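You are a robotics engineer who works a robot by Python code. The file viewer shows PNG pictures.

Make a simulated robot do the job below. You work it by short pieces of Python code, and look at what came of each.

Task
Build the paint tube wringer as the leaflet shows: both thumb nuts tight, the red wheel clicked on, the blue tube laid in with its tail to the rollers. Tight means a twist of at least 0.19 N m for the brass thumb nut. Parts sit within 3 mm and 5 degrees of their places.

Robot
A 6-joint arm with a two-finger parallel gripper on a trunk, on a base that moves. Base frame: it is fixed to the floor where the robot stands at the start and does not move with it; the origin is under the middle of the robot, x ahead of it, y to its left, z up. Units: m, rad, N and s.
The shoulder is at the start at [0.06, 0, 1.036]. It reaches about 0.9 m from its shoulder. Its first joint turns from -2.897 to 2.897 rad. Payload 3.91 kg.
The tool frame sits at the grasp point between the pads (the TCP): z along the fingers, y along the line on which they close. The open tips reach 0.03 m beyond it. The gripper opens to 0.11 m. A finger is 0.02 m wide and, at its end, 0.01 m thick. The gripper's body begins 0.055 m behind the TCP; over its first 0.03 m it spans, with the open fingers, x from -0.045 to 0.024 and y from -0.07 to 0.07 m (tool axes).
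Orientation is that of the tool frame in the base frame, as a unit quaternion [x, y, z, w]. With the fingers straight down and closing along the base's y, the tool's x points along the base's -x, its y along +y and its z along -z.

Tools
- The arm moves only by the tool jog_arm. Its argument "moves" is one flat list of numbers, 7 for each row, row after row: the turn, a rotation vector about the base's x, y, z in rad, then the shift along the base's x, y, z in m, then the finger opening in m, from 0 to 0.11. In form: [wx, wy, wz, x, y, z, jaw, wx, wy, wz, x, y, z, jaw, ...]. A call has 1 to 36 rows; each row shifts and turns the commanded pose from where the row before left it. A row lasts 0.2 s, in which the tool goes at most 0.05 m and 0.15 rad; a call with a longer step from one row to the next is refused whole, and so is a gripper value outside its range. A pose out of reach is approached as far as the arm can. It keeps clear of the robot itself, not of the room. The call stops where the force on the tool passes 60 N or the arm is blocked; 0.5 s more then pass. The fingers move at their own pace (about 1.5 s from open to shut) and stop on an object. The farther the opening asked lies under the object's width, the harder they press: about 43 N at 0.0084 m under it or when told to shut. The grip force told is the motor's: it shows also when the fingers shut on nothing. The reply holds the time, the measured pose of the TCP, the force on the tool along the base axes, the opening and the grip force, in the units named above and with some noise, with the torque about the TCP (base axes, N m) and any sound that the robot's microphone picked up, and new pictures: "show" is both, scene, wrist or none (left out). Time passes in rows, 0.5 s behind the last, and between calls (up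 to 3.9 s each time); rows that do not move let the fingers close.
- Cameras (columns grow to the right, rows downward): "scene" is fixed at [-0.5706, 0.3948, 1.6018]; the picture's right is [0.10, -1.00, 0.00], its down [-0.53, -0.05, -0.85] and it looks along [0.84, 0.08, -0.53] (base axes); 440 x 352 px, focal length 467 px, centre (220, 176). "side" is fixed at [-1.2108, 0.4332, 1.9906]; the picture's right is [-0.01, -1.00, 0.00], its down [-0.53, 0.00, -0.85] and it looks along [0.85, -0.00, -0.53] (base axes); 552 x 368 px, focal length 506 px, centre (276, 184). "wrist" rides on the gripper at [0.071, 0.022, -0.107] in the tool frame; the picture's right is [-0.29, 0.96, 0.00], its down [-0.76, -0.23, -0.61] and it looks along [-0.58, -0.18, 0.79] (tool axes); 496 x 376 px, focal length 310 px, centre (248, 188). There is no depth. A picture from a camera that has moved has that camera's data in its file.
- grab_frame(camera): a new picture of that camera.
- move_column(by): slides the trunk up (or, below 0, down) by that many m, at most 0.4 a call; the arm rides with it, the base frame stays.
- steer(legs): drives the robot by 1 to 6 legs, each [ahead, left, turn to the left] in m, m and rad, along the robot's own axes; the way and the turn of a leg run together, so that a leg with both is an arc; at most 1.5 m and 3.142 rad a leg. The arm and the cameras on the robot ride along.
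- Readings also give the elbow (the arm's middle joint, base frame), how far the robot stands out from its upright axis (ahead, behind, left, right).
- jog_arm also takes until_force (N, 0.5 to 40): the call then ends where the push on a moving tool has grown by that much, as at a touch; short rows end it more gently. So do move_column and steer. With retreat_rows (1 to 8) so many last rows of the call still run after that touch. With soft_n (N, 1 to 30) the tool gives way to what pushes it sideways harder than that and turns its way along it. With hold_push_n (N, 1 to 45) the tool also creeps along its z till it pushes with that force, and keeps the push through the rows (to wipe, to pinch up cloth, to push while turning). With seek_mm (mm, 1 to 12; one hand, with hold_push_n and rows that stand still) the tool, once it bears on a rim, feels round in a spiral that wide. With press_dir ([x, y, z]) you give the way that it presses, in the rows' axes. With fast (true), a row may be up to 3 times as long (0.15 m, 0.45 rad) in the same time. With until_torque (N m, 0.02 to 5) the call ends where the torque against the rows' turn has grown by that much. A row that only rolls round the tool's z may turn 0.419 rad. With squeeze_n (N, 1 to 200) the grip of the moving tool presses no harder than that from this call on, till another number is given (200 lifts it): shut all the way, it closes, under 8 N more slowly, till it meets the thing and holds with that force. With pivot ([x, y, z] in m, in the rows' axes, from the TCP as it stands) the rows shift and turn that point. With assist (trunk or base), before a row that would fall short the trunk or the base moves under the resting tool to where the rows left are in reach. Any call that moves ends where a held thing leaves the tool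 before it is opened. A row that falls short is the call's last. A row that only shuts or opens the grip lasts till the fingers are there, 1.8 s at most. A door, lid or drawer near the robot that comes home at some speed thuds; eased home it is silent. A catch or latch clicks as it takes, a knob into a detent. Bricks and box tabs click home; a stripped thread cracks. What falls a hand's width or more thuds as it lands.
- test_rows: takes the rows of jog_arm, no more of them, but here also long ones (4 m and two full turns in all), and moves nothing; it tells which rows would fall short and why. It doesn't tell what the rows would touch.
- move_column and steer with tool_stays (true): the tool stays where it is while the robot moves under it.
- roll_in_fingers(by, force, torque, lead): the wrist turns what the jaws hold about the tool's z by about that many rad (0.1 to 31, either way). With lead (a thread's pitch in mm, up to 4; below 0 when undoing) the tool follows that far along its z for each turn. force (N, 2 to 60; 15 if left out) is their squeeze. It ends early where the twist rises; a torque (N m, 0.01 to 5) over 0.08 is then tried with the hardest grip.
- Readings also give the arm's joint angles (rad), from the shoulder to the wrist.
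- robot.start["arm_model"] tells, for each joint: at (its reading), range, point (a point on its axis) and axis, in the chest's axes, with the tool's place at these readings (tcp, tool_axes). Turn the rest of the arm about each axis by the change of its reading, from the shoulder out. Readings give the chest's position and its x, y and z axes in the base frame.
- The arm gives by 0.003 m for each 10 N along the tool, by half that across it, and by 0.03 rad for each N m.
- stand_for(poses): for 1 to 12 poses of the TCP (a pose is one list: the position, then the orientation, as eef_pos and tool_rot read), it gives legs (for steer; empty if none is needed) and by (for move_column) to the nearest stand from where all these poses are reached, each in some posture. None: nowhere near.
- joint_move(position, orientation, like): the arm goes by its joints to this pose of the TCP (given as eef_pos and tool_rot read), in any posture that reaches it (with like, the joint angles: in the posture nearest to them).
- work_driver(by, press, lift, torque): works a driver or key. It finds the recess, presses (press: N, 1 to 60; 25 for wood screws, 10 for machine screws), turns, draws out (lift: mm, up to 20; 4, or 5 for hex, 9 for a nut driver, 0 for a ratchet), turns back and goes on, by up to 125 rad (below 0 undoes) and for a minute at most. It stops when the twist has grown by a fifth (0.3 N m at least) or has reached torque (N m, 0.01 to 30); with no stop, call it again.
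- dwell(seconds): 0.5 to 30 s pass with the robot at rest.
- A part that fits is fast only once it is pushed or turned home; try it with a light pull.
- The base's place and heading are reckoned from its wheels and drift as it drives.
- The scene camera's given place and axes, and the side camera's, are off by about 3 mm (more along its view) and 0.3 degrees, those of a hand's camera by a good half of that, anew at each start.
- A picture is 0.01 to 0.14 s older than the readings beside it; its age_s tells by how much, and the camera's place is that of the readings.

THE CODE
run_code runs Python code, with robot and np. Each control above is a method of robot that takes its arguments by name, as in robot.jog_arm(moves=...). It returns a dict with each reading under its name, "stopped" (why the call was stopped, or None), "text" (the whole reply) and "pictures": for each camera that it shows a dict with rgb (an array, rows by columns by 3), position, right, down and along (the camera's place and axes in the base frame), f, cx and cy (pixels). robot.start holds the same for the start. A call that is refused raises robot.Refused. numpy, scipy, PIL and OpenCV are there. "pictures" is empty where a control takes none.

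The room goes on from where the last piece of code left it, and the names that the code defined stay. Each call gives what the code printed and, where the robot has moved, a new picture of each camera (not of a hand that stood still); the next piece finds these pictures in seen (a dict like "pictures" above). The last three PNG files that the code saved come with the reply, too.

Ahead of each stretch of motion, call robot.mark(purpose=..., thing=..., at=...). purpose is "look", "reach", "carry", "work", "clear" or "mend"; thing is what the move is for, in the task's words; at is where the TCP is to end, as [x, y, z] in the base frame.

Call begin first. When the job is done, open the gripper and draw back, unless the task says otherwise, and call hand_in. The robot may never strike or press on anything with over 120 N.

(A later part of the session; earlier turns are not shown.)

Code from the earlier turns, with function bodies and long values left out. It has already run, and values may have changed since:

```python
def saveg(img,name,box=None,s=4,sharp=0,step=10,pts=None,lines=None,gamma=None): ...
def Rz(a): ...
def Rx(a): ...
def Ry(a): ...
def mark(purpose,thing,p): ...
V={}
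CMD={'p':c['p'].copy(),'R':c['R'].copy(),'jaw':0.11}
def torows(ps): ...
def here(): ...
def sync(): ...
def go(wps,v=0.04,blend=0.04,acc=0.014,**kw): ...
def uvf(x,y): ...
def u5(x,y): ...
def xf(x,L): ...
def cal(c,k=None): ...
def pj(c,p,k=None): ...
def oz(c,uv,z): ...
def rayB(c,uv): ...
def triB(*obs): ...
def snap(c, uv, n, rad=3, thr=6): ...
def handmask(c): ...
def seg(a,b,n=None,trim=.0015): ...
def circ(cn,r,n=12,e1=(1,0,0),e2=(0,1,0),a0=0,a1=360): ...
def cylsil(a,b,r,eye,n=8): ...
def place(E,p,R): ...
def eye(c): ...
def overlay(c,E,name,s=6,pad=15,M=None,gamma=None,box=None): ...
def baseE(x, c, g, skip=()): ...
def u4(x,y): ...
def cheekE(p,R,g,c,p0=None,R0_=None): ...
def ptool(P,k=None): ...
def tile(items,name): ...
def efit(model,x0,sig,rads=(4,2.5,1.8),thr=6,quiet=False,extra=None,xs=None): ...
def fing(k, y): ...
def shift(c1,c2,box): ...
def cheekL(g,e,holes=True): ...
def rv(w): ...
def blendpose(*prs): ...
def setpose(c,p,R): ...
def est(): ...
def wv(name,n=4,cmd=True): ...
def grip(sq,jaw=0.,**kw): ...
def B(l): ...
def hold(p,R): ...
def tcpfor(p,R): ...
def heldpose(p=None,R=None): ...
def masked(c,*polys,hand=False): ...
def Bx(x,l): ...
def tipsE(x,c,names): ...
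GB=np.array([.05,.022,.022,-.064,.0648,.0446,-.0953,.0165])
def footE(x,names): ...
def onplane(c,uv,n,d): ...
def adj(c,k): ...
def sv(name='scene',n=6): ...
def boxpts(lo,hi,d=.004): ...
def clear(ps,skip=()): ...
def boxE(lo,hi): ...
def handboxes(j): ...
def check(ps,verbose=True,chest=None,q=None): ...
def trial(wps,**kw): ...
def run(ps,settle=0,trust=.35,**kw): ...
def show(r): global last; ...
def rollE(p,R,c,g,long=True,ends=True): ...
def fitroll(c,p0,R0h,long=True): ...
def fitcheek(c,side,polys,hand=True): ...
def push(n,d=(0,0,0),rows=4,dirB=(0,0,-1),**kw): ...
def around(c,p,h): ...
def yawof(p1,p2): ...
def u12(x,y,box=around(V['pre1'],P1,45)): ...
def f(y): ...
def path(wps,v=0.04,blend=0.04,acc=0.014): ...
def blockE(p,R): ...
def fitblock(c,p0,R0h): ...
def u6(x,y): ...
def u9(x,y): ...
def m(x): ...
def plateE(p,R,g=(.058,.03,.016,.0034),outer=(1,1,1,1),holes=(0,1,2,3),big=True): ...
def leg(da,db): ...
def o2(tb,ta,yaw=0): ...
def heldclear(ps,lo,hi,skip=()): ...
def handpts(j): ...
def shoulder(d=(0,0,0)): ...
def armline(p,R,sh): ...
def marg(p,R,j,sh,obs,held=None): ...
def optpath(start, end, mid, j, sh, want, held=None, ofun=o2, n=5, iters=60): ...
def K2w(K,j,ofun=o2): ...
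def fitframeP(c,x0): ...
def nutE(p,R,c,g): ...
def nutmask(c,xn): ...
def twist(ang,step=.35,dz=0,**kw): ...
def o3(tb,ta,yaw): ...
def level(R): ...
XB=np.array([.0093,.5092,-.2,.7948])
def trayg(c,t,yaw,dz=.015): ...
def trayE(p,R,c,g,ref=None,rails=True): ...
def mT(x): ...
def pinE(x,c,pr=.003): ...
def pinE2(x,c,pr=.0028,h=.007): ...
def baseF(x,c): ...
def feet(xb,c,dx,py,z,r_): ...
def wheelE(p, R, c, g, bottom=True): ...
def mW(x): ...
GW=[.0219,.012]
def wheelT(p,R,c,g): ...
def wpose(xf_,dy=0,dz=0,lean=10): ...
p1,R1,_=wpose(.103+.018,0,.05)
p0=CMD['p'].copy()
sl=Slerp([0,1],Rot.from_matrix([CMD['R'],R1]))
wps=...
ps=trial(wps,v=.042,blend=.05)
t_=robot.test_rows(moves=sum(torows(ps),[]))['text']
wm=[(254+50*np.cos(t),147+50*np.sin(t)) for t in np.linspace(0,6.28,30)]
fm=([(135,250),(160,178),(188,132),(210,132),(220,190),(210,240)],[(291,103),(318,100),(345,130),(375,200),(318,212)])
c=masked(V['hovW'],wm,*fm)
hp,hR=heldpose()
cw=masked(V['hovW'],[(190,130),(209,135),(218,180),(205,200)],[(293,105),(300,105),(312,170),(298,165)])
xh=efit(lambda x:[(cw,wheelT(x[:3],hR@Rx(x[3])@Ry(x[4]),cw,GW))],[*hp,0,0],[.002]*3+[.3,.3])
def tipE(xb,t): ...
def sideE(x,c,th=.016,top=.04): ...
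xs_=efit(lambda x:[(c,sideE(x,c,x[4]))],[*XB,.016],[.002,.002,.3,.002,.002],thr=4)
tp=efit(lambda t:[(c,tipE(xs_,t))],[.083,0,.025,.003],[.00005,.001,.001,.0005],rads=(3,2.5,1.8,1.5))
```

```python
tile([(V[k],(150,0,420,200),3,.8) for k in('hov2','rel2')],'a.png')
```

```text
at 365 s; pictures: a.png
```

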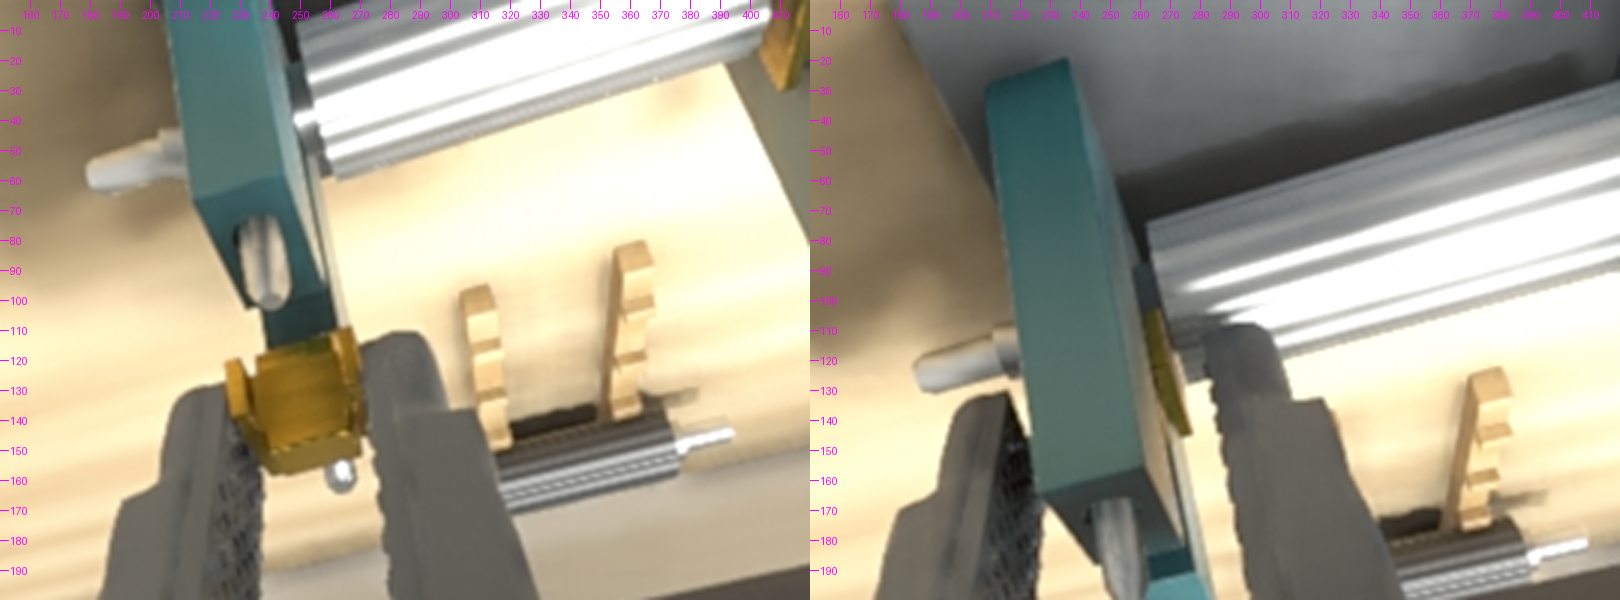

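```python
c2=masked(V['rel2'],[(170,200),(195,135),(218,128),(228,170),(225,200)])
def chE(x):
    E=[seg((.043,-.032,0),(.057,-.032,0),8),seg((.043,-.032,.072),(.057,-.032,.072),8),seg((.057,-.032,0),(.057,-.032,.072),20),seg((.043,-.032,0),(.043,-.032,.072),20)]
    return place(np.vstack(E),np.array([x[0],x[1],x[3]]),Rz(x[2]))
x2=efit(lambda x:[(c2,chE(x))],XB,[.002,.002,.05,.002],thr=4)
def shE(x,t,c):
    R=Rz(x[2]);p=np.array([x[0],x[1],x[3]]);e=(eye(c)-p)@R;xt_,z_,r1,xs,r2=t
    E=[cylsil((xs+.001,0,z_),(xt_-.003,0,z_),r1,e,10),circ((xt_,0,z_),.0031,8,e1=(0,1,0),e2=(0,0,1),a0=100,a1=190),cylsil((.063,0,z_),(xs+.001,0,z_),r2,e,3),circ((xs,0,z_),r2,8,e1=(0,1,0),e2=(0,0,1),a0=100,a1=210)]
    return place(np.vstack(E),p,R)
t2=efit(lambda t:[(c2,shE(x2,t,c2))],[.084,.026,.0038,.068,.005],[.002,.002,.0005,.002,.0005],thr=4,rads=(3,2,1.5))
overlay(c2,np.vstack([chE(x2),shE(x2,t2,c2)]),'a.png',6)
```

```text
n 54 med res 0.18 
 x [ 0.0087  0.5083 -0.2012  0.7949] 
 sd [0.     0.0001 0.0499 0.0001]
n 41 med res 0.14 
 x [0.0842 0.0257 0.0032 0.0685 0.0044] 
 sd [0.0001 0.     0.     0.0001 0.0001]
at 365 s; pictures: a.png
```

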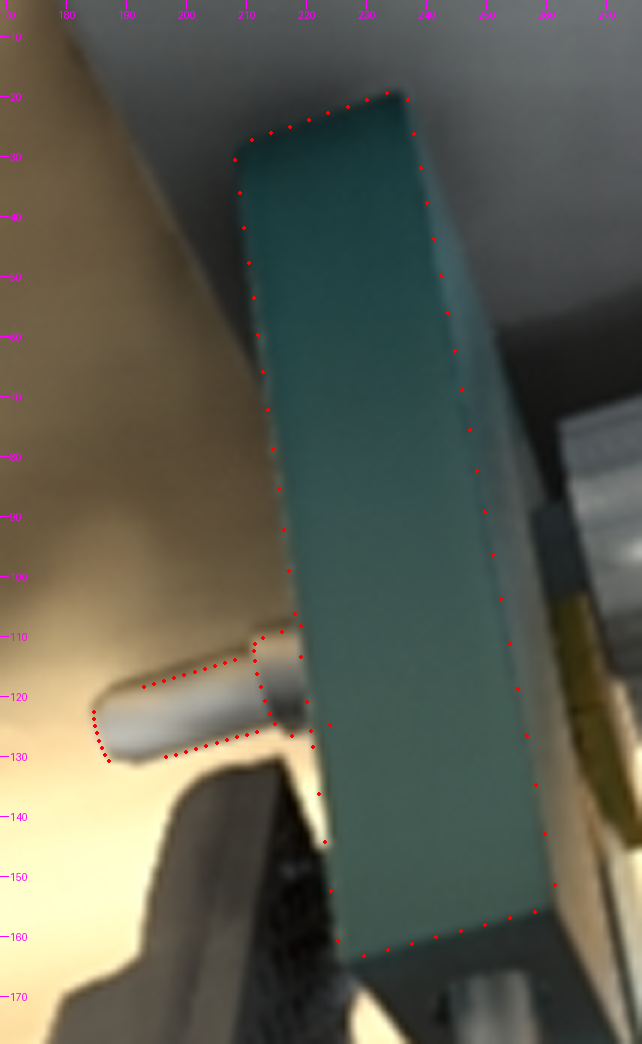

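```python
RWf=Rz(-.25)@Rx(10)@Ry(90)
p,R,_=tcpfor([.0935+.021+.005,.5098,.8190],RWf)
r=go([(p+[.004,0,.008],R,None),(p,R,None)],v=.015,blend=.015,settle=4,trust=.3)
c=masked(wv('hovW2',10),wm,*fm);hp,hR=heldpose();print(hp)
saveg(c['rgb'],'a.png',(150,70,450,250),5,gamma=.7,pts=pj(c,sideE(xs_,c,.0153,.07)[:,:3]))
```

```text
rows 6 shelf 0.088 wall 0.245 bench 0.0195 ikerr 0.0000 elbow 1.20 q5 1.72..1.82 q6 -2.53..-2.47 dq 0.03
   clear {'steel': ('f+', 19.7)}
t 367.4 p [0.132  0.5044 0.8343] F [0.4 0.1 0.5] T [ 0.01 -0.01  0.01] open 0.0428 grip 42.7 stop None {'mean force': [-0.29, 0.15, -0.4]}
   est [0.1323 0.5049 0.8337] err mm [ 0.4 -2.5  0.5] rot deg [ 0.03  0.07 -0.12]
[0.1196 0.5091 0.8191]
at 367 s; pictures: scene, wrist, side, a.png
```

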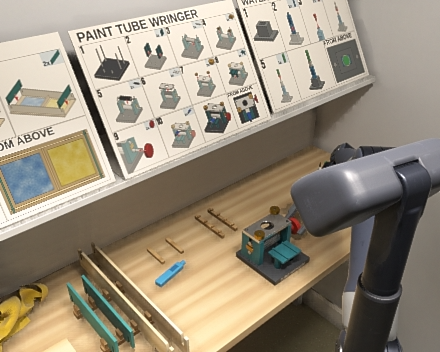

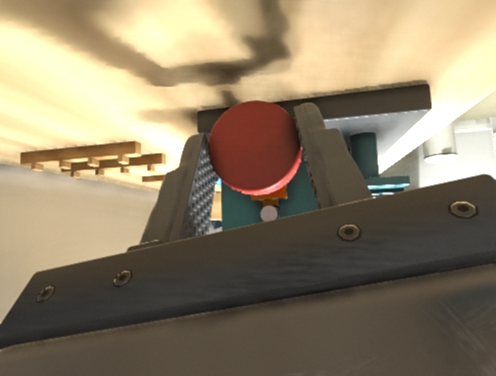

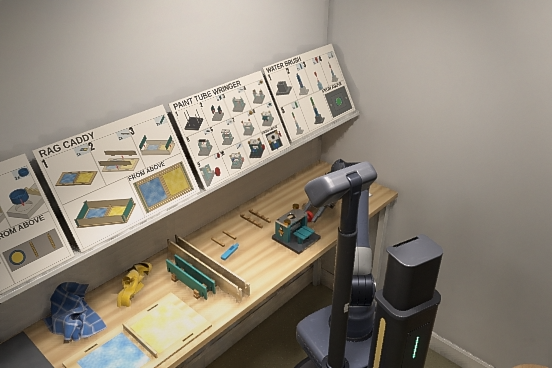

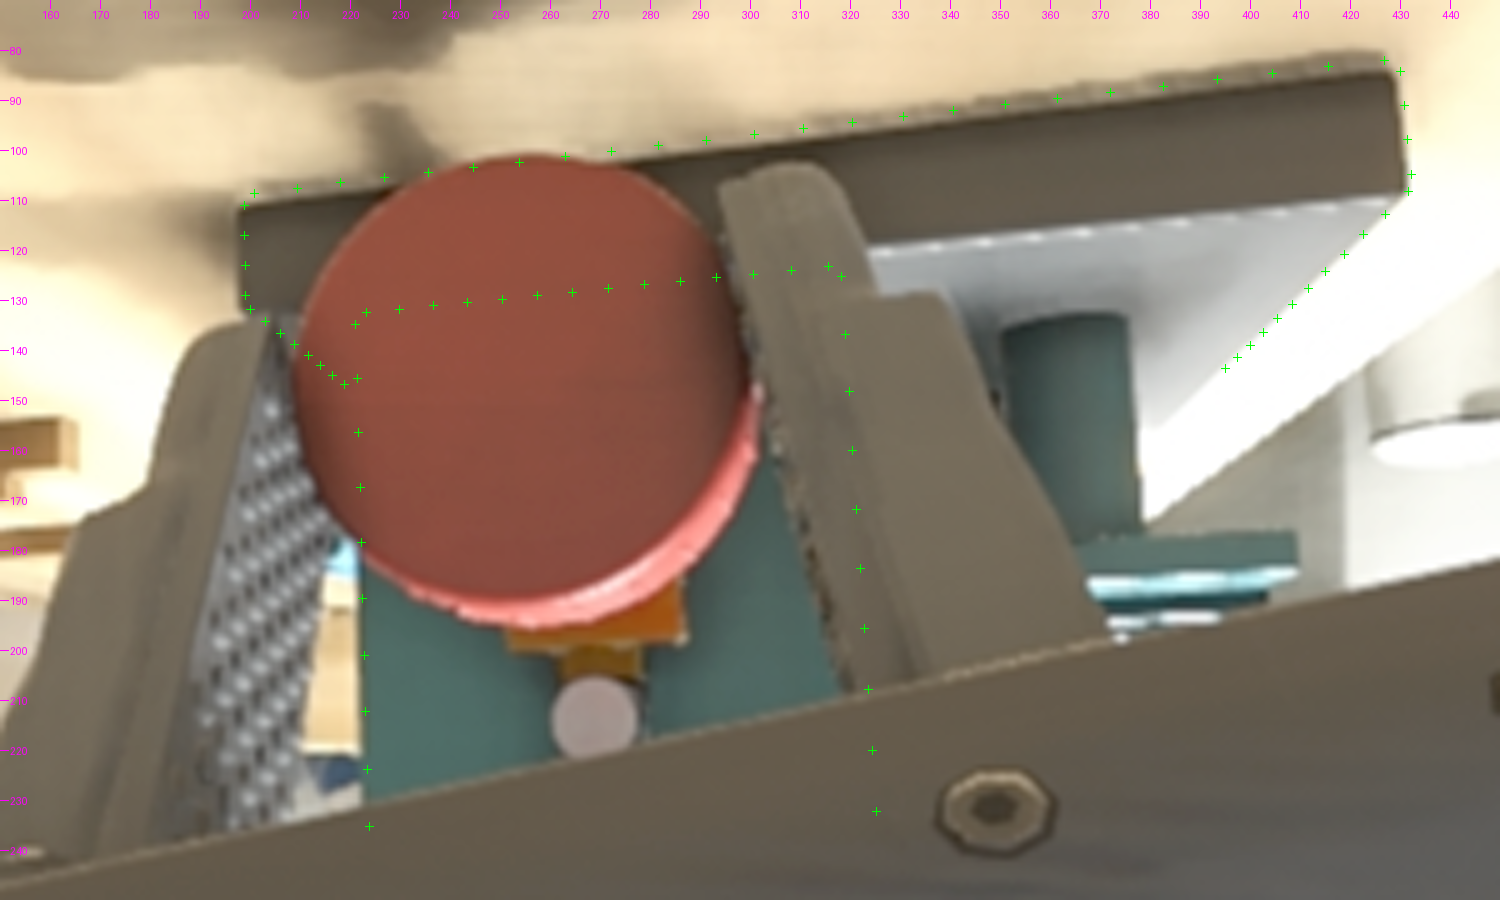

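```python
c=masked(V['hovW2'],wm,*fm)
def sideE2(x,c,th):
    R=Rz(x[2]);p=np.array([x[0],x[1],x[3]]);ra,rb,pa,py,hw,bk,fr,ph=GB
    return np.vstack([sideE(x,c,th,.07),place(seg((hw,fr,0),(hw,bk,0),24),p,R)])
c1=masked(V['hovW'],wm,*fm)
xa=efit(lambda x:[(c1,sideE2(x,c1,x[4]))],xs_,[.002,.002,.3,.002,.002],thr=4,rads=(2,1.5))
xb=efit(lambda x:[(c,sideE2(x,c,x[4]))],xs_+[0,.0005,0,.0015,0],[.002,.002,.3,.002,.002],thr=4,rads=(3,2,1.5))
xb3=efit(lambda x:[(c,sideE(x,c,xs_[4],.07))],xs_[:4]+[0,.0005,0,.0015],[.002,.002,.3,.002],thr=4,rads=(3,2,1.5))
for xx,cc in((xa,c1),(xs_,c1)):
    tp=efit(lambda t:[(cc,tipE(xx,t))],[.0842,0,.025,.003],[.00001,.001,.001,.0005],rads=(3,2.5,1.8,1.5),quiet=True);print(tp)
cw=masked(V['hovW2'],[(190,130),(209,135),(218,180),(205,200)],[(293,105),(300,105),(312,170),(298,165)])
xh=efit(lambda x:[(cw,wheelT(x[:3],hR@Rx(x[3])@Ry(x[4]),cw,GW))],[*hp,0,0],[.002]*3+[.3,.3]);print('wheel vs held',(xh[:3]-hp)*1000)
for xx in(xb,xb3): print((np.array([xx[0],xx[1],xx[3]])+Rz(xx[2])@[.0842,.0006,.025]-hp)*1000)
overlay(c,sideE2(xb,c,xb[4]),'a.png',6,gamma=.7)
```

```text
n 96 med res 0.26 
 x [ 0.0059  0.5095 -0.028   0.7931  0.0152] 
 sd [0.0002 0.0001 0.0837 0.0001 0.0001]
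n 51 med res 0.21 
 x [ 0.0067  0.5107 -0.4816  0.794   0.0147] 
 sd [0.0002 0.0001 0.1499 0.0001 0.0001]
n 41 med res 0.24 
 x [ 0.006   0.5109 -0.4958  0.7942] 
 sd [0.0002 0.0001 0.1701 0.0001]
[0.0842 0.0006 0.0247 0.0031]
[0.0842 0.0008 0.0247 0.0031]
n 28 med res 0.19 
 x [ 0.1206  0.509   0.8193  0.0643 -0.0132] 
 sd [0.0002 0.0001 0.0001 0.2979 0.2925]
wheel vs held [ 0.995  -0.0809  0.1471]
[-28.6805   1.5278  -0.1638]
[-29.3726   1.7287   0.0734]
at 367 s; pictures: a.png
```

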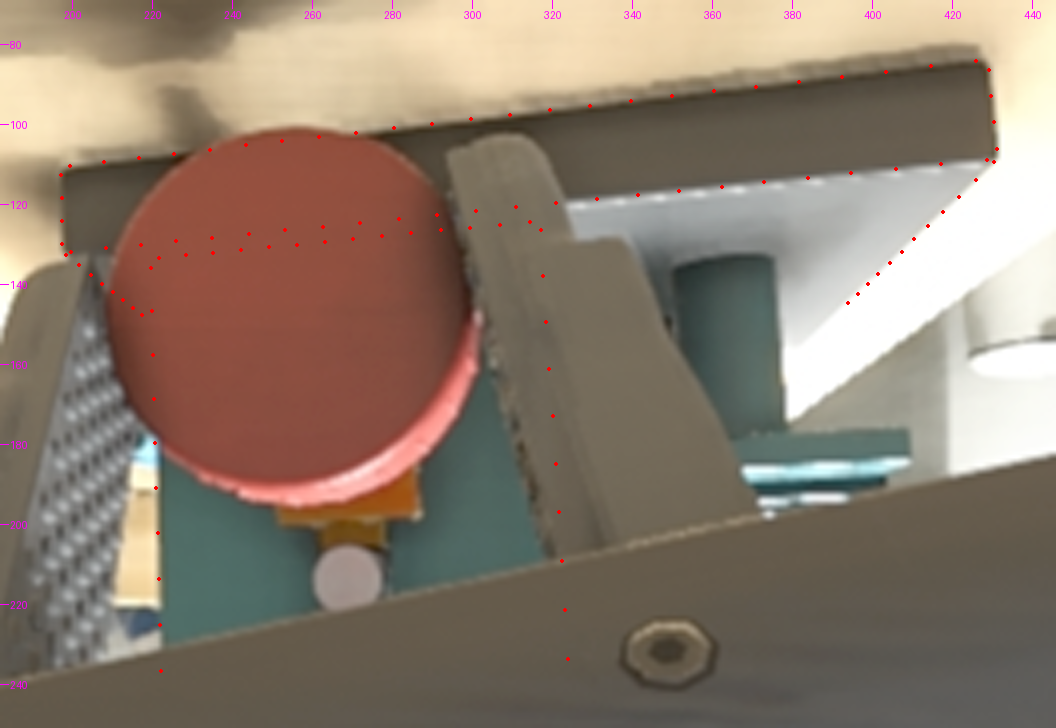

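```python
mark('work','red wheel',CMD['p']+[-.023,.001,0])
r=run(path([(CMD['p']+[-.003,.0012,.0002],None,None)],v=.002),settle=3,trust=0)
def wlook(name):
    global xb3
    c=masked(wv(name,10),wm,*fm);hp,hR=heldpose()
    xb3=efit(lambda x:[(c,sideE(x,c,.0152,.07))],[xb3[0],xb3[1],-.3,xb3[3]],[.003,.002,.1,.002],thr=4,rads=(4,3,2,1.5))
    cw=masked(V[name],[(190,130),(209,135),(218,180),(205,200)],[(293,105),(300,105),(312,170),(298,165)])
    xh=efit(lambda x:[(cw,wheelT(x[:3],hR@Rx(x[3])@Ry(x[4]),cw,GW))],[*hp,0,0],[.002]*3+[.3,.3],quiet=True);print('wheel vs held',(xh[:3]-hp)*1000)
    print('tip - face',(np.array([xb3[0],xb3[1],xb3[3]])+Rz(xb3[2])@[.0842,.0007,.0247]-hp)*1000)
wlook('hovW3')
sv0=sv('scene')
```

```text
t 368.5 p [0.1298 0.5073 0.8328] F [ 0.4  0.3 -0.3] T [-0.01  0.01 -0.01] open 0.0428 grip 42.8 stop None {'mean force': [-0.4, -0.28, -0.37]}
   est [0.1299 0.5077 0.8329] err mm [ 0.9 -0.1 -0.7] rot deg [ 0.04  0.06 -0.14]
n 41 med res 0.19 
 x [ 0.0057  0.5104 -0.371   0.7948] 
 sd [0.0002 0.0001 0.1009 0.0001]
wheel vs held [ 1.1555 -0.1941  0.1239]
tip - face [-26.7238   0.2404   0.173 ]
at 369 s; pictures: scene, wrist, side
```

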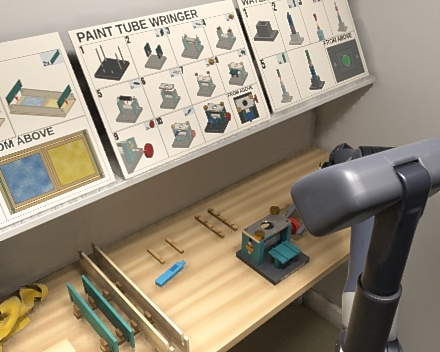

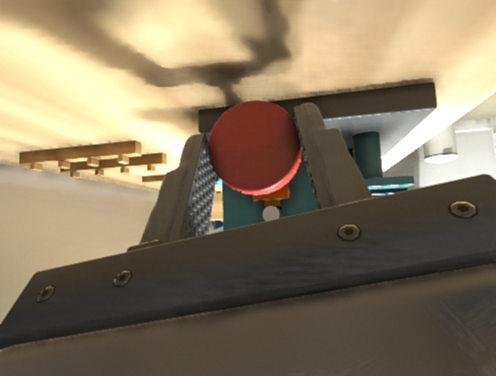

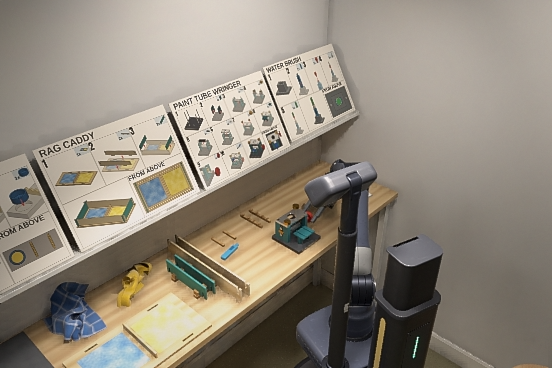

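```python
r=run(path([(CMD['p']+[-.025,.0002,0],None,None)],v=.002),until_force=6)
print(heldpose()[0]);print(r['text'][-250:])
wlook('inW')
```

```text
t 369.9 p [0.1256 0.5065 0.8337] F [2.6 0.3 0.2] T [ 0.02 -0.05  0.01] open 0.0428 grip 42.4 stop stopped in row 5: the force on the tool changed by as much as was asked; the commanded pose now lies on the row's line, as far along as the tool got {}
   est [0.1259 0.5068 0.8339] off line mm [-0.  -1.   0.3]
[0.1136 0.5103 0.8194]
1358, 0.8172]
chest axes: [[0.8853, 0.465, -0.0008], [-0.465, 0.8853, 0.0002], [0.0008, 0.0002, 1.0]]
stopped in row 5: the force on the tool changed by as much as was asked; the commanded pose now lies on the row's line, as far along as the tool got
n 43 med res 0.20 
 x [ 0.0067  0.5105 -0.3259  0.7941] 
 sd [0.0002 0.0001 0.0859 0.0001]
wheel vs held [ 1.7029 -0.2068  0.1981]
tip - face [-22.7146   0.3744  -0.5073]
at 370 s; pictures: scene, wrist, side
```

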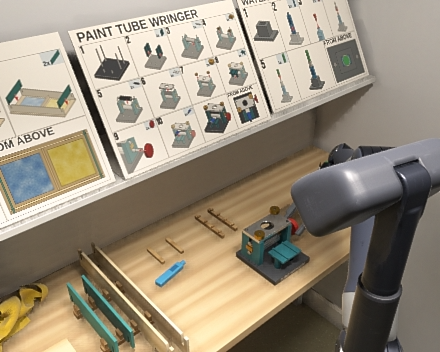

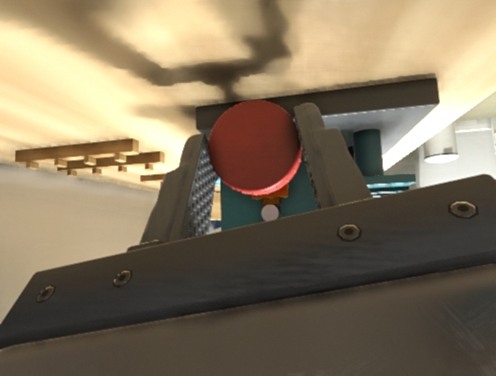

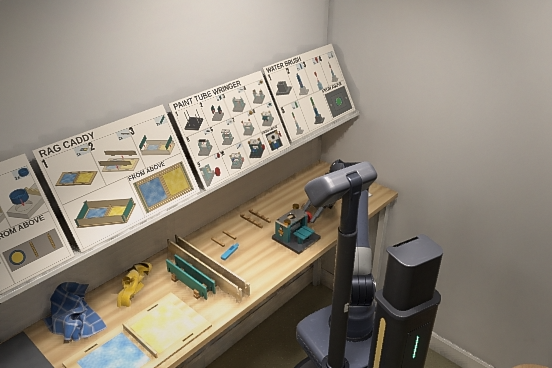

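```python
r=push(4,d=(0,.0013,0),rows=6,dirB=(-1,0,0))
print(r['text'][-200:])
wlook('inW2')
```

```text
t 371.5 p [0.1262 0.5081 0.8325] F [ 5.7  0.1 -2.7] T [ 0.03 -0.12 -0.02] open 0.0428 grip 43.0 stop None {'mean force': [3.64, -1.02, -0.47]}
   est [0.1262 0.5086 0.833 ] err mm [ 0.2 -0.6 -0.6] rot deg [ 0.03 -0.16  0.04]
   held [0.1138 0.5116 0.8194]
ing: [-0.0231, 0.1341, 0.481]
stands out: [0.56, 0.296, 0.296, 0.296]
chest position: [-0.0224, 0.1357, 0.8171]
chest axes: [[0.8854, 0.4648, -0.0009], [-0.4648, 0.8854, 0.0004], [0.001, 0.0001, 1.0]]
n 44 med res 0.20 
 x [ 0.0069  0.5105 -0.3241  0.7943] 
 sd [0.0002 0.0001 0.0854 0.0001]
wheel vs held [ 1.5392 -0.2254  0.1244]
tip - face [-22.7371  -0.907   -0.3258]
at 371 s; pictures: scene, wrist, side
```

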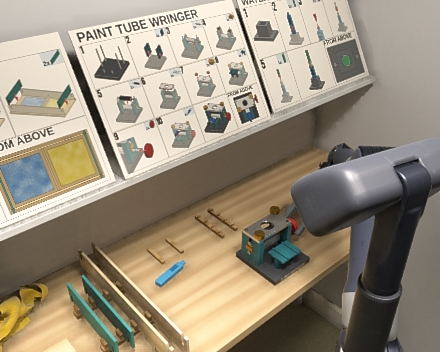

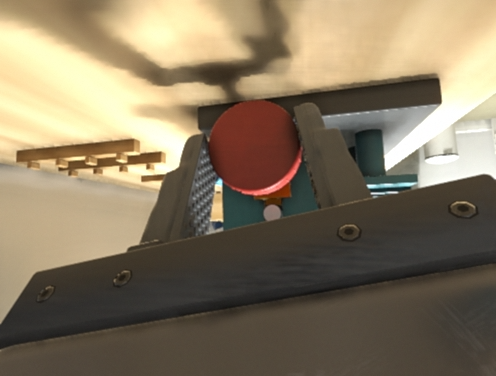

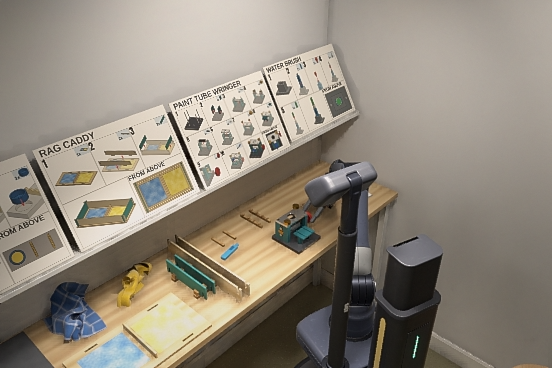

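```python
def wheel2(p,R,c,g):
    r_,th=g[:2];e=(eye(c)-p)@R;a=np.degrees(np.arctan2(e[1],e[0]))
    return place(np.vstack([circ((0,0,0),r_,30,a0=a+75,a1=a+285),circ((0,0,-th),r_,16,a0=a-50,a1=a+50)]),p,R)
its=[]
for k in('gripW','hovW','hovW3','inW','inW2'):
    cw=masked(V[k],[(190,130),(209,135),(218,180),(205,200)],[(293,105),(300,105),(312,150),(298,148)]);hp,hR=heldpose(cw['p'],cw['R'])
    xh=efit(lambda x:[(cw,wheel2(hp+hR@x[:3],hR@Rx(x[3])@Ry(x[4]),cw,GW))],[0]*5,[.002,.002,.0003,3,3],quiet=True)
    print(k,xh[:3]*1000,xh[3:],'hub end',(xh[:3]+Rx(xh[3])@Ry(xh[4])@[0,0,-.02])*1000)
tile([(V[k],(200,92,312,204),5,.8) for k in('gripW','hovW3','inW2')],'a.png');print(heldpose()[1])
```

```text
gripW [-0.0697 -0.0796  0.0995] [-0.1451 -0.3641] hub end [  0.0574  -0.1303 -19.9   ]
hovW [ 0.2814 -0.1223  0.1514] [-0.0494  0.6062] hub end [  0.0699  -0.1396 -19.8474]
hovW3 [-0.0916 -0.4891  1.0616] [2.1224 0.3092] hub end [ -0.1996   0.2516 -18.9244]
inW [-0.0706 -0.0326  1.5639] [-1.1996  0.2739] hub end [ -0.1662  -0.4513 -18.4315]
inW2 [-0.0795 -0.0758  1.3484] [-0.6977  0.113 ] hub end [ -0.119   -0.3193 -18.6501]
[[ 0.      0.0067  1.    ]
 [ 0.1742  0.9847 -0.0066]
 [-0.9847  0.1742 -0.0011]]
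at 371 s; pictures: a.png
```

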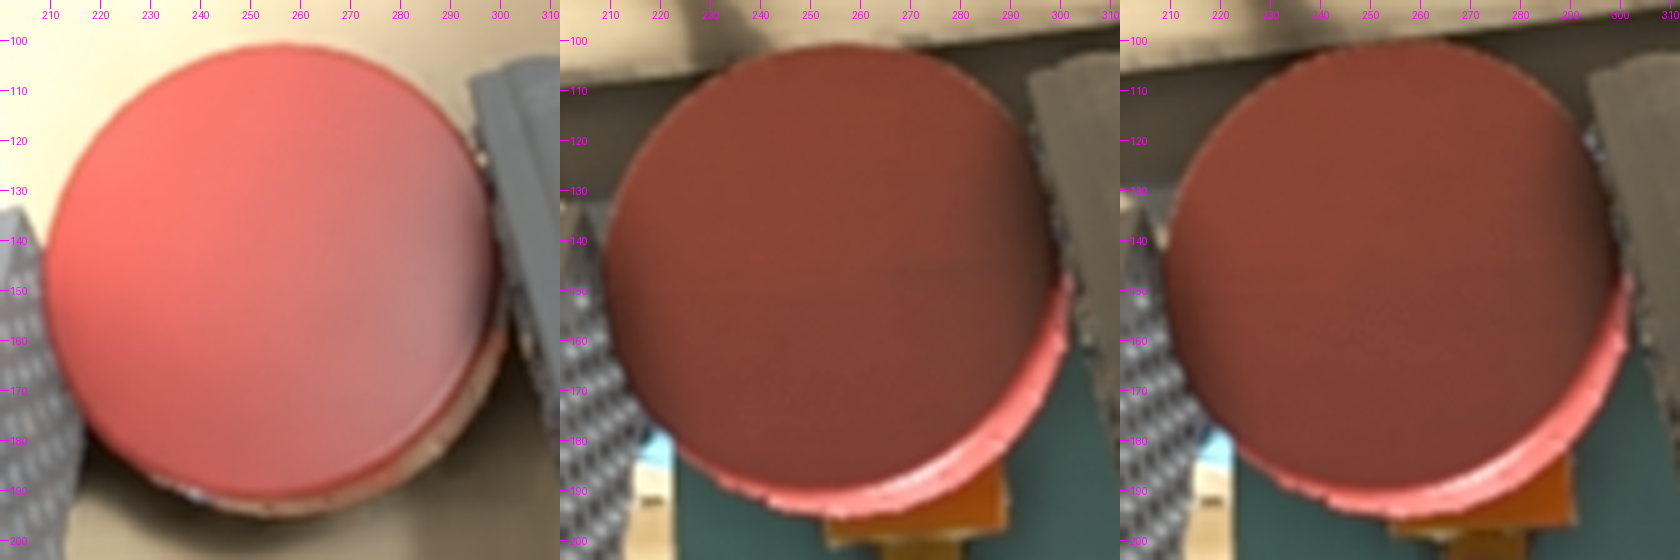

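```python
Rkeep=CMD['R'].copy()
r=push(12,rows=6,dirB=(-1,0,0),seek_mm=4)
print(r['text'][-400:])
wlook('inW3')
```

```text
t 388.1 p [0.1259 0.5093 0.8331] F [ 7.8 -0.8 -1.9] T [ 0.02 -0.15  0.07] open 0.0428 grip 43.1 stop None {'mean force': [7.95, -0.11, -0.45], 'the tool went since the first touch': [0.0005, 0.0005, -0.0002]}
   est [0.1259 0.5096 0.8334] err mm [-0.3  0.4 -0.2] rot deg [-1.21 -0.    0.22]
   held [0.1135 0.5117 0.8191]
626, 1.1247]
joints allow a turn about the tool's z of: [5.411, -0.349]
the tool went since the first touch: [0.0005, 0.0005, -0.0002]
trunk travel left (down, up): [-0.257, 0.333]
robot x, y, heading: [-0.0231, 0.1341, 0.481]
stands out: [0.564, 0.296, 0.296, 0.296]
chest position: [-0.0223, 0.1356, 0.8172]
chest axes: [[0.8854, 0.4648, -0.0009], [-0.4648, 0.8854, 0.0006], [0.0011, -0.0001, 1.0]]
n 44 med res 0.20 
 x [ 0.0067  0.5102 -0.3044  0.7943] 
 sd [0.0002 0.0001 0.0837 0.0001]
wheel vs held [ 1.4103 -0.198   0.119 ]
tip - face [-22.6027  -1.2748  -0.0949]
at 388 s; pictures: scene, wrist, side
```

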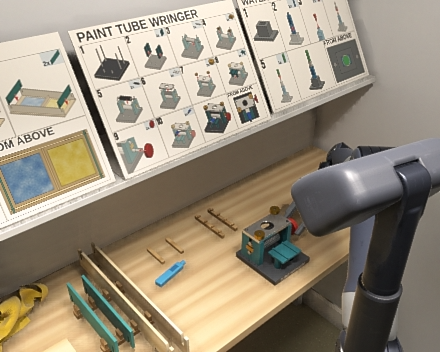

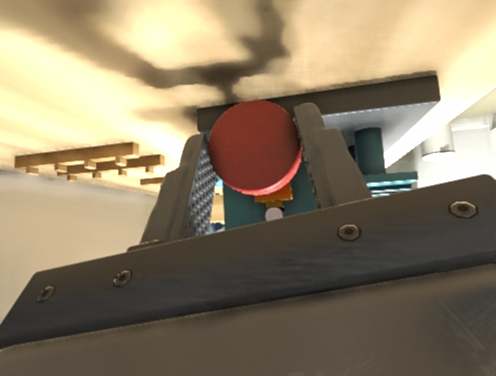

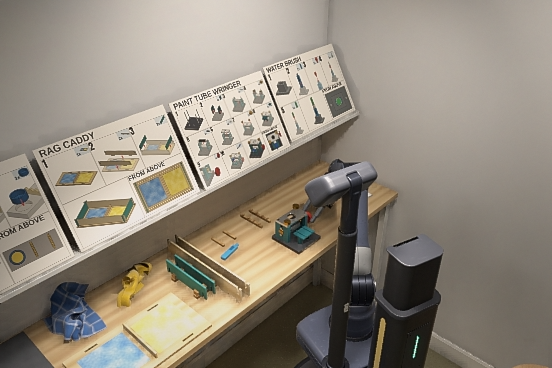

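```python
im=V['leaf']['rgb'][::-1,::-1].copy()
saveg(im,'b.png',(0,300,110,376),12,step=0,gamma=1.2)
tile([(V['hovW'],(248,64,284,104),20,.6),(V['rel2'],(178,100,226,140),14,.8)],'a.png')
for k,c in V.items():
    u,v=pj(c,B((.078,0,.025)));d=B((.078,0,.025))-eye(c)
    if 5<u<490 and 5<v<260: print(k,int(u),int(v),d.round(3))
```

```text
v1 335 22 [-0.039  0.103 -0.37 ]
base1 213 145 [ 0.092  0.133 -0.278]
hovA 69 67 [ 0.149  0.107 -0.216]
hovA2 66 71 [ 0.148  0.105 -0.207]
hovA3 67 76 [ 0.151  0.107 -0.206]
seatA 33 178 [ 0.149  0.108 -0.113]
hovB 194 25 [ 0.048  0.108 -0.216]
seatB 195 133 [ 0.049  0.109 -0.113]
hovS 260 196 [ 0.15   0.017 -0.192]
hovS2 261 200 [ 0.148  0.016 -0.185]
hovS3 263 203 [ 0.149  0.017 -0.182]
hovS4 264 204 [ 0.15   0.017 -0.182]
hovS5 262 200 [ 0.149  0.017 -0.185]
seatS 289 249 [ 0.149  0.017 -0.13 ]
hov1 84 143 [ 0.149  0.07  -0.2  ]
rel1 51 178 [ 0.149  0.071 -0.155]
hov2 189 57 [ 0.048  0.128 -0.147]
in2 196 123 [ 0.049  0.131 -0.102]
rel2 197 123 [ 0.049  0.131 -0.102]
hovK 263 196 [ 0.151  0.013 -0.192]
seatK 275 220 [ 0.15   0.013 -0.161]
hovP 271 139 [ 0.179 -0.019 -0.196]
hovP2 272 143 [ 0.178 -0.019 -0.19 ]
hovP3 276 163 [ 0.177 -0.019 -0.167]
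relP 276 163 [ 0.178 -0.018 -0.167]
hovN1 270 32 [-0.044 -0.002 -0.219]
onN1 271 37 [-0.044 -0.001 -0.203]
rolN1 204 76 [ 0.046  0.049 -0.2  ]
hovN2 77 106 [ 0.135  0.134 -0.192]
onN2 70 121 [ 0.135  0.133 -0.174]
n2a 457 75 [ 0.137 -0.051 -0.2  ]
n2b 459 76 [ 0.137 -0.052 -0.195]
n2c 100 168 [ 0.148  0.091 -0.197]
n2d 118 188 [ 0.159  0.087 -0.196]
hovT 162 168 [ 0.097  0.193 -0.096]
hovT2 161 175 [ 0.099  0.19  -0.089]
seatT 163 200 [ 0.099  0.19  -0.071]
seatT2 163 200 [ 0.099  0.19  -0.07 ]
hovW 263 82 [-0.181  0.027 -0.087]
hovW2 264 160 [-0.171  0.026 -0.036]
hovW3 265 159 [-0.168  0.025 -0.036]
inW 265 158 [-0.165  0.025 -0.036]
inW2 267 158 [-0.165  0.024 -0.036]
inW3 267 158 [-0.165  0.023 -0.036]
at 388 s; pictures: b.png, a.png
```

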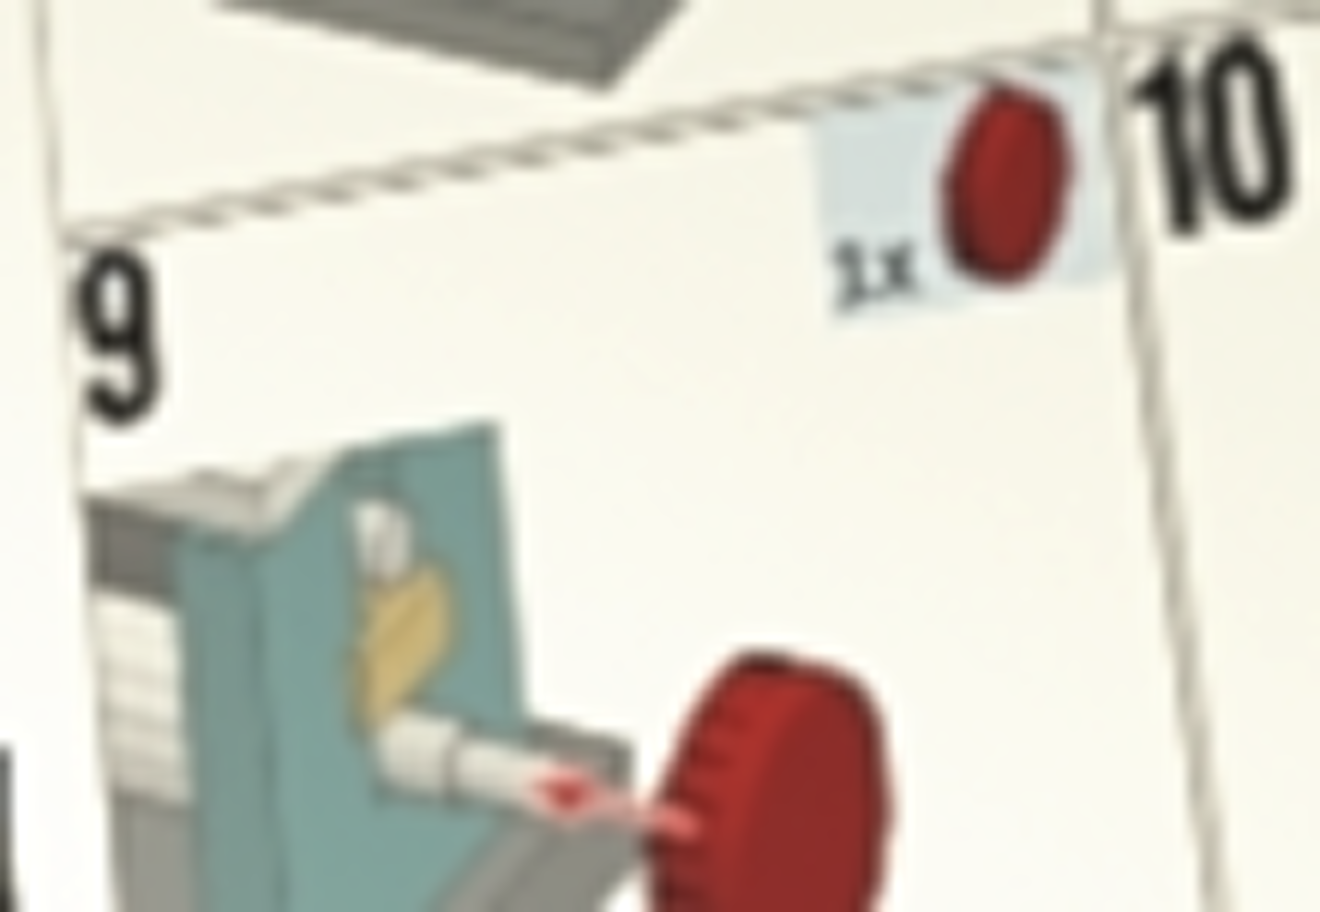

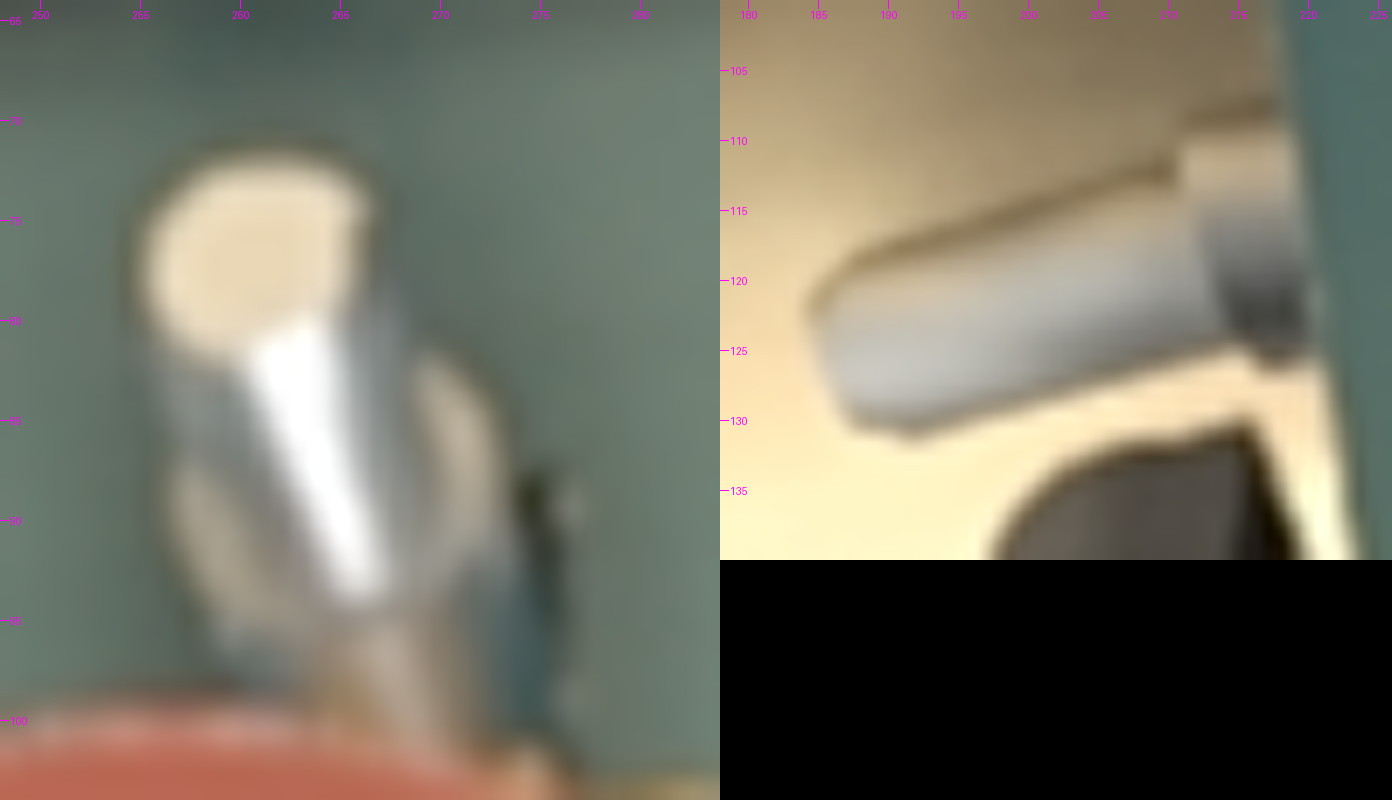

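```python
c1=masked(V['hovW'],wm,*fm)
def ringE(xb,t,arcs): return place(np.vstack([circ((t[0],t[1],t[2]),t[3],n,e1=(0,1,0),e2=(0,0,1),a0=a0,a1=a1) for a0,a1,n in arcs]),np.array([xb[0],xb[1],xb[3]]),Rz(xb[2]))
arcs=[(-35,50,10),(150,235,10)]
tr=efit(lambda t:[(c1,ringE(xs_,t,arcs))],[.0685,0.0005,.025,.005],[.00001,.001,.001,.0003],rads=(2,1.5),thr=4)
overlay(c1,np.vstack([ringE(xs_,tr,[(0,360,40)]),ringE(xs_,[.0842,tr[1],tr[2],.0027],[(0,360,30)]),ringE(xs_,[.0822,tr[1],tr[2],.0036],[(0,360,30)])]),'a.png',20,box=(248,64,284,104),gamma=.7)
# left side view: both shaft ends
c0=masked(V['preW'])
pl=onplane(c0,(143,33.5),np.array([XB[0]-.060,0,0]),np.array([1.,0,0])) if 0 else None
def two(x): return np.vstack([circ((x[0],x[1],x[2]),.005,20,e1=(0,1,0),e2=(0,0,1)),circ((x[0],x[1]+x[4],x[2]+x[3]),.005,30,e1=(0,1,0),e2=(0,0,1))])
e=eye(c0);d=oz(c0,(143,33.5),.82)-e;q=e+d*(XB[0]-.060-e[0])/d[0];print(q)
x2=efit(lambda x:[(c0,two(x))],[*q,.029,0],[.0002,.002,.002,.002,.0005],rads=(4,3,2,1.5))
overlay(c0,two(x2),'b.png',12)
for k in('hovW3','inW','inW2','inW3'):
    c=masked(V[k]);hp,hR=heldpose(c['p'],c['R'])
    u=efit(lambda x:[(c,circ(x[:3],x[3],24,e1=(0,1,0),e2=(0,0,1)))],[XB[0]+.060,.5105,.8195+x2[3],.005],[.00001,.002,.002,.0005],rads=(5,3,2,1.5),quiet=True)
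    print(k,u,'lower axis - wheel axis',(u[1]-hp[1])*1000,(u[2]-x2[3]-hp[2])*1000)
```

```text
n 19 med res 0.16 
 x [0.0685 0.0008 0.0251 0.0054] 
 sd [0.     0.0001 0.0001 0.0001]
[-0.0507  0.51    0.8223]
n 32 med res 0.25 
 x [-0.0509  0.5099  0.8222  0.0281  0.0002] 
 sd [0.0003 0.0001 0.0003 0.0001 0.0001]
hovW3 [0.0693 0.5099 0.85   0.0052] lower axis - wheel axis -0.36383781803639437 2.5369062997580016
inW [0.0693 0.5102 0.8493 0.0053] lower axis - wheel axis -0.15615332222096434 1.8965277326589147
inW2 [0.0693 0.5101 0.8495 0.0052] lower axis - wheel axis -1.461834323665645 2.0954923171908613
inW3 [0.0693 0.5097 0.8511 0.0053] lower axis - wheel axis -1.9842679543969899 3.8522878763818102
at 388 s; pictures: a.png, b.png
```

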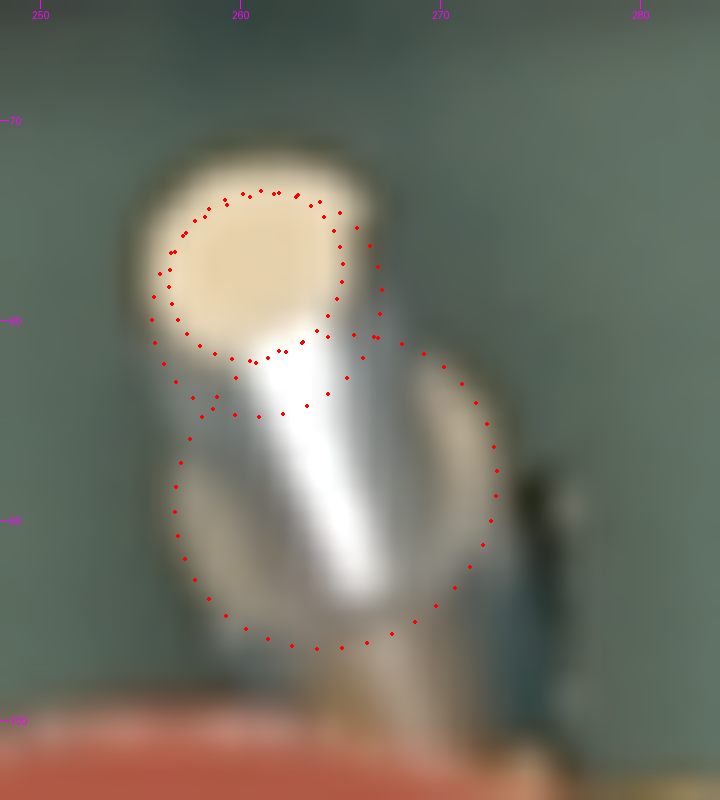

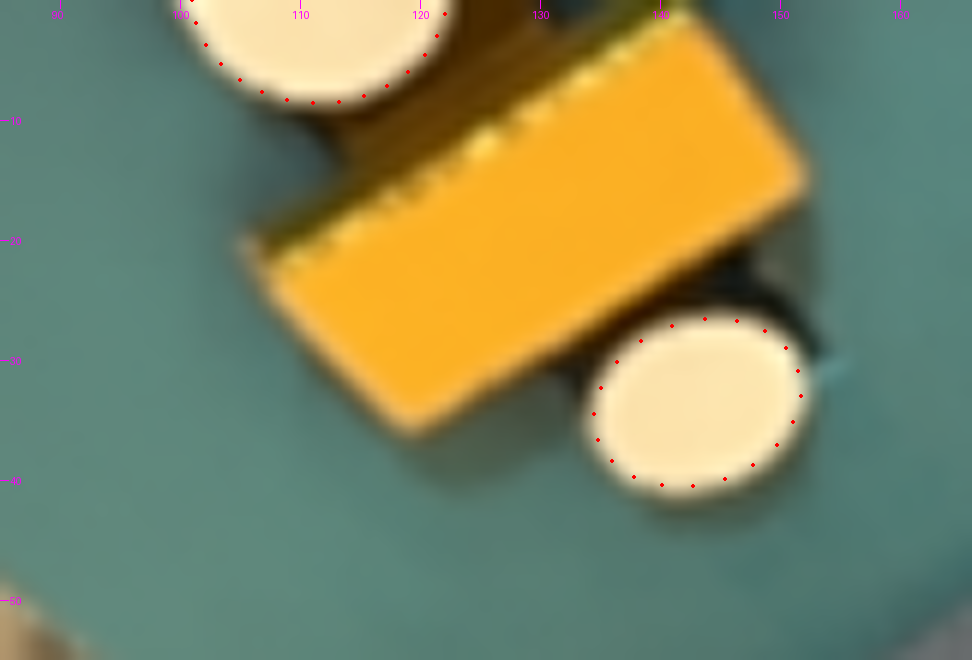

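```python
mark('mend','red wheel',CMD['p']+[.002,-.0008,.0013])
hp,hR=heldpose()
p,R,_=tcpfor(hp+[.005,-.0008,.0013],RWf)
r=run(path([(CMD['p']+[.003,0,0],None,None),(p,R,None)],v=.003,blend=.002),settle=3,trust=1.)
wlook('hovW4')
def upper(k):
    c=masked(V[k]);hp,hR=heldpose(c['p'],c['R'])
    u=efit(lambda x:[(c,circ(x[:3],x[3],24,e1=(0,1,0),e2=(0,0,1)))],[XB[0]+.060,xb3[1]-.0005,xb3[3]+.0552,.005],[.00001,.002,.002,.0005],rads=(5,3,2,1.5),quiet=True)
    print(k,u,'upper - wheel axis',(u[1]-hp[1])*1000,(u[2]-hp[2])*1000,'upper - base',(u[1]-xb3[1])*1000,(u[2]-xb3[3])*1000)
upper('hovW4');print(heldpose()[0])
```

```text
t 389.6 p [0.1279 0.5079 0.8364] F [-0.1 -0.1  0.4] T [-0.01  0.   -0.03] open 0.0428 grip 42.9 stop None {'mean force': [0.06, -0.09, -0.44]}
   est [0.1281 0.5086 0.8363] err mm [-2.8  0.1  1.6] rot deg [1.09 0.15 0.15]
n 46 med res 0.15 
 x [ 0.0076  0.5096 -0.9865  0.7953] 
 sd [0.0002 0.0001 0.1231 0.0001]
wheel vs held [ 1.3884 -0.2467  0.0981]
tip - face [-23.872   -2.2511  -2.0545]
hovW4 [0.0693 0.5093 0.85   0.0053] upper - wheel axis -1.8420056352274061 27.92158283970936 upper - base -0.3407203774911105 54.67612308981518
[0.1157 0.5111 0.8221]
at 390 s; pictures: scene, wrist, side
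```

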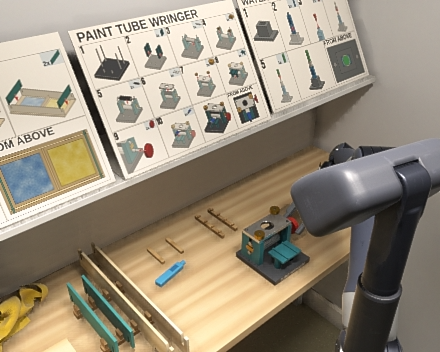

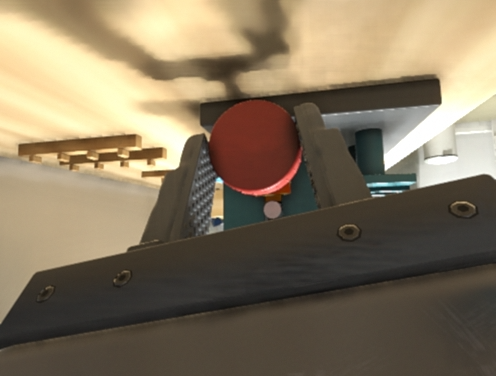

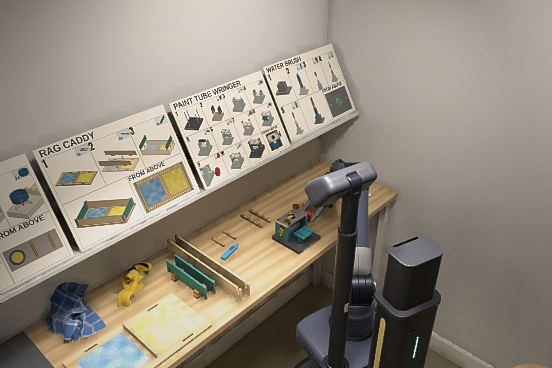

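```python
def rel(k,quiet=True,tip=(.0842,.0008,.0251)):
    c=masked(V[k],wm,*fm);hp,hR=heldpose(c['p'],c['R'])
    E0=sideE([0,0,0,0],c,.0152,.07);o=np.array([.065,0,0])
    def T(x): R=Rz(x[2])@Rx(x[4]);return np.array([x[0],x[1],x[3]])+o-R@o,R
    x=efit(lambda x:[(c,place(E0,*T(x)))],[.0067,.510,-.3,.7945,0],[.003,.002,.03,.002,.5],thr=4,rads=(4,3,2,1.5),quiet=quiet)
    p,R=T(x);t=p+R@np.array(tip);e=eye(c)
    he=hp+hR@[-.1,-.2,-.0195]
    cu=masked(V[k]);u=efit(lambda y:[(cu,place(circ((.06,y[0],y[1]),.0053,24,e1=(0,1,0),e2=(0,0,1)),p,R))],[0,.055],[.002,.002],rads=(5,3,2,1.5),quiet=True)
    t=e+(t-e)*.982
    print(k,x.round(4),'upper',u*1000,'tip-hub',((t-he)*1000).round(2));return t-he
for k in('hovW2','hovW3','inW','inW2','inW3','hovW4'): rel(k)
```

```text
hovW2 [ 0.0063  0.5104 -0.3252  0.7945  0.2082] upper [ 0.6504 54.7489] tip-hub [ -5.44 215.62 -62.64]
hovW3 [ 0.0059  0.5099 -0.3252  0.7951  0.1834] upper [ 0.6196 54.7689] tip-hub [ -2.67 214.   -62.19]
inW [ 0.0069  0.51   -0.3205  0.7944  0.1672] upper [ 0.5968 54.869 ] tip-hub [  1.28 214.09 -62.89]
inW2 [ 0.0071  0.5101 -0.319   0.7945  0.1599] upper [ 0.4996 54.947 ] tip-hub [  1.25 212.85 -62.72]
inW3 [ 0.007   0.5098 -0.3176  0.7946  0.1934] upper [ 0.3978 56.334 ] tip-hub [  0.66 211.18 -66.93]
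hovW4 [ 0.0068  0.509  -0.3186  0.795  -0.3097] upper [ 0.315  54.8694] tip-hub [ -1.64 213.1  -63.06]
at 390 s; pictures: none, as the robot has not moved
```

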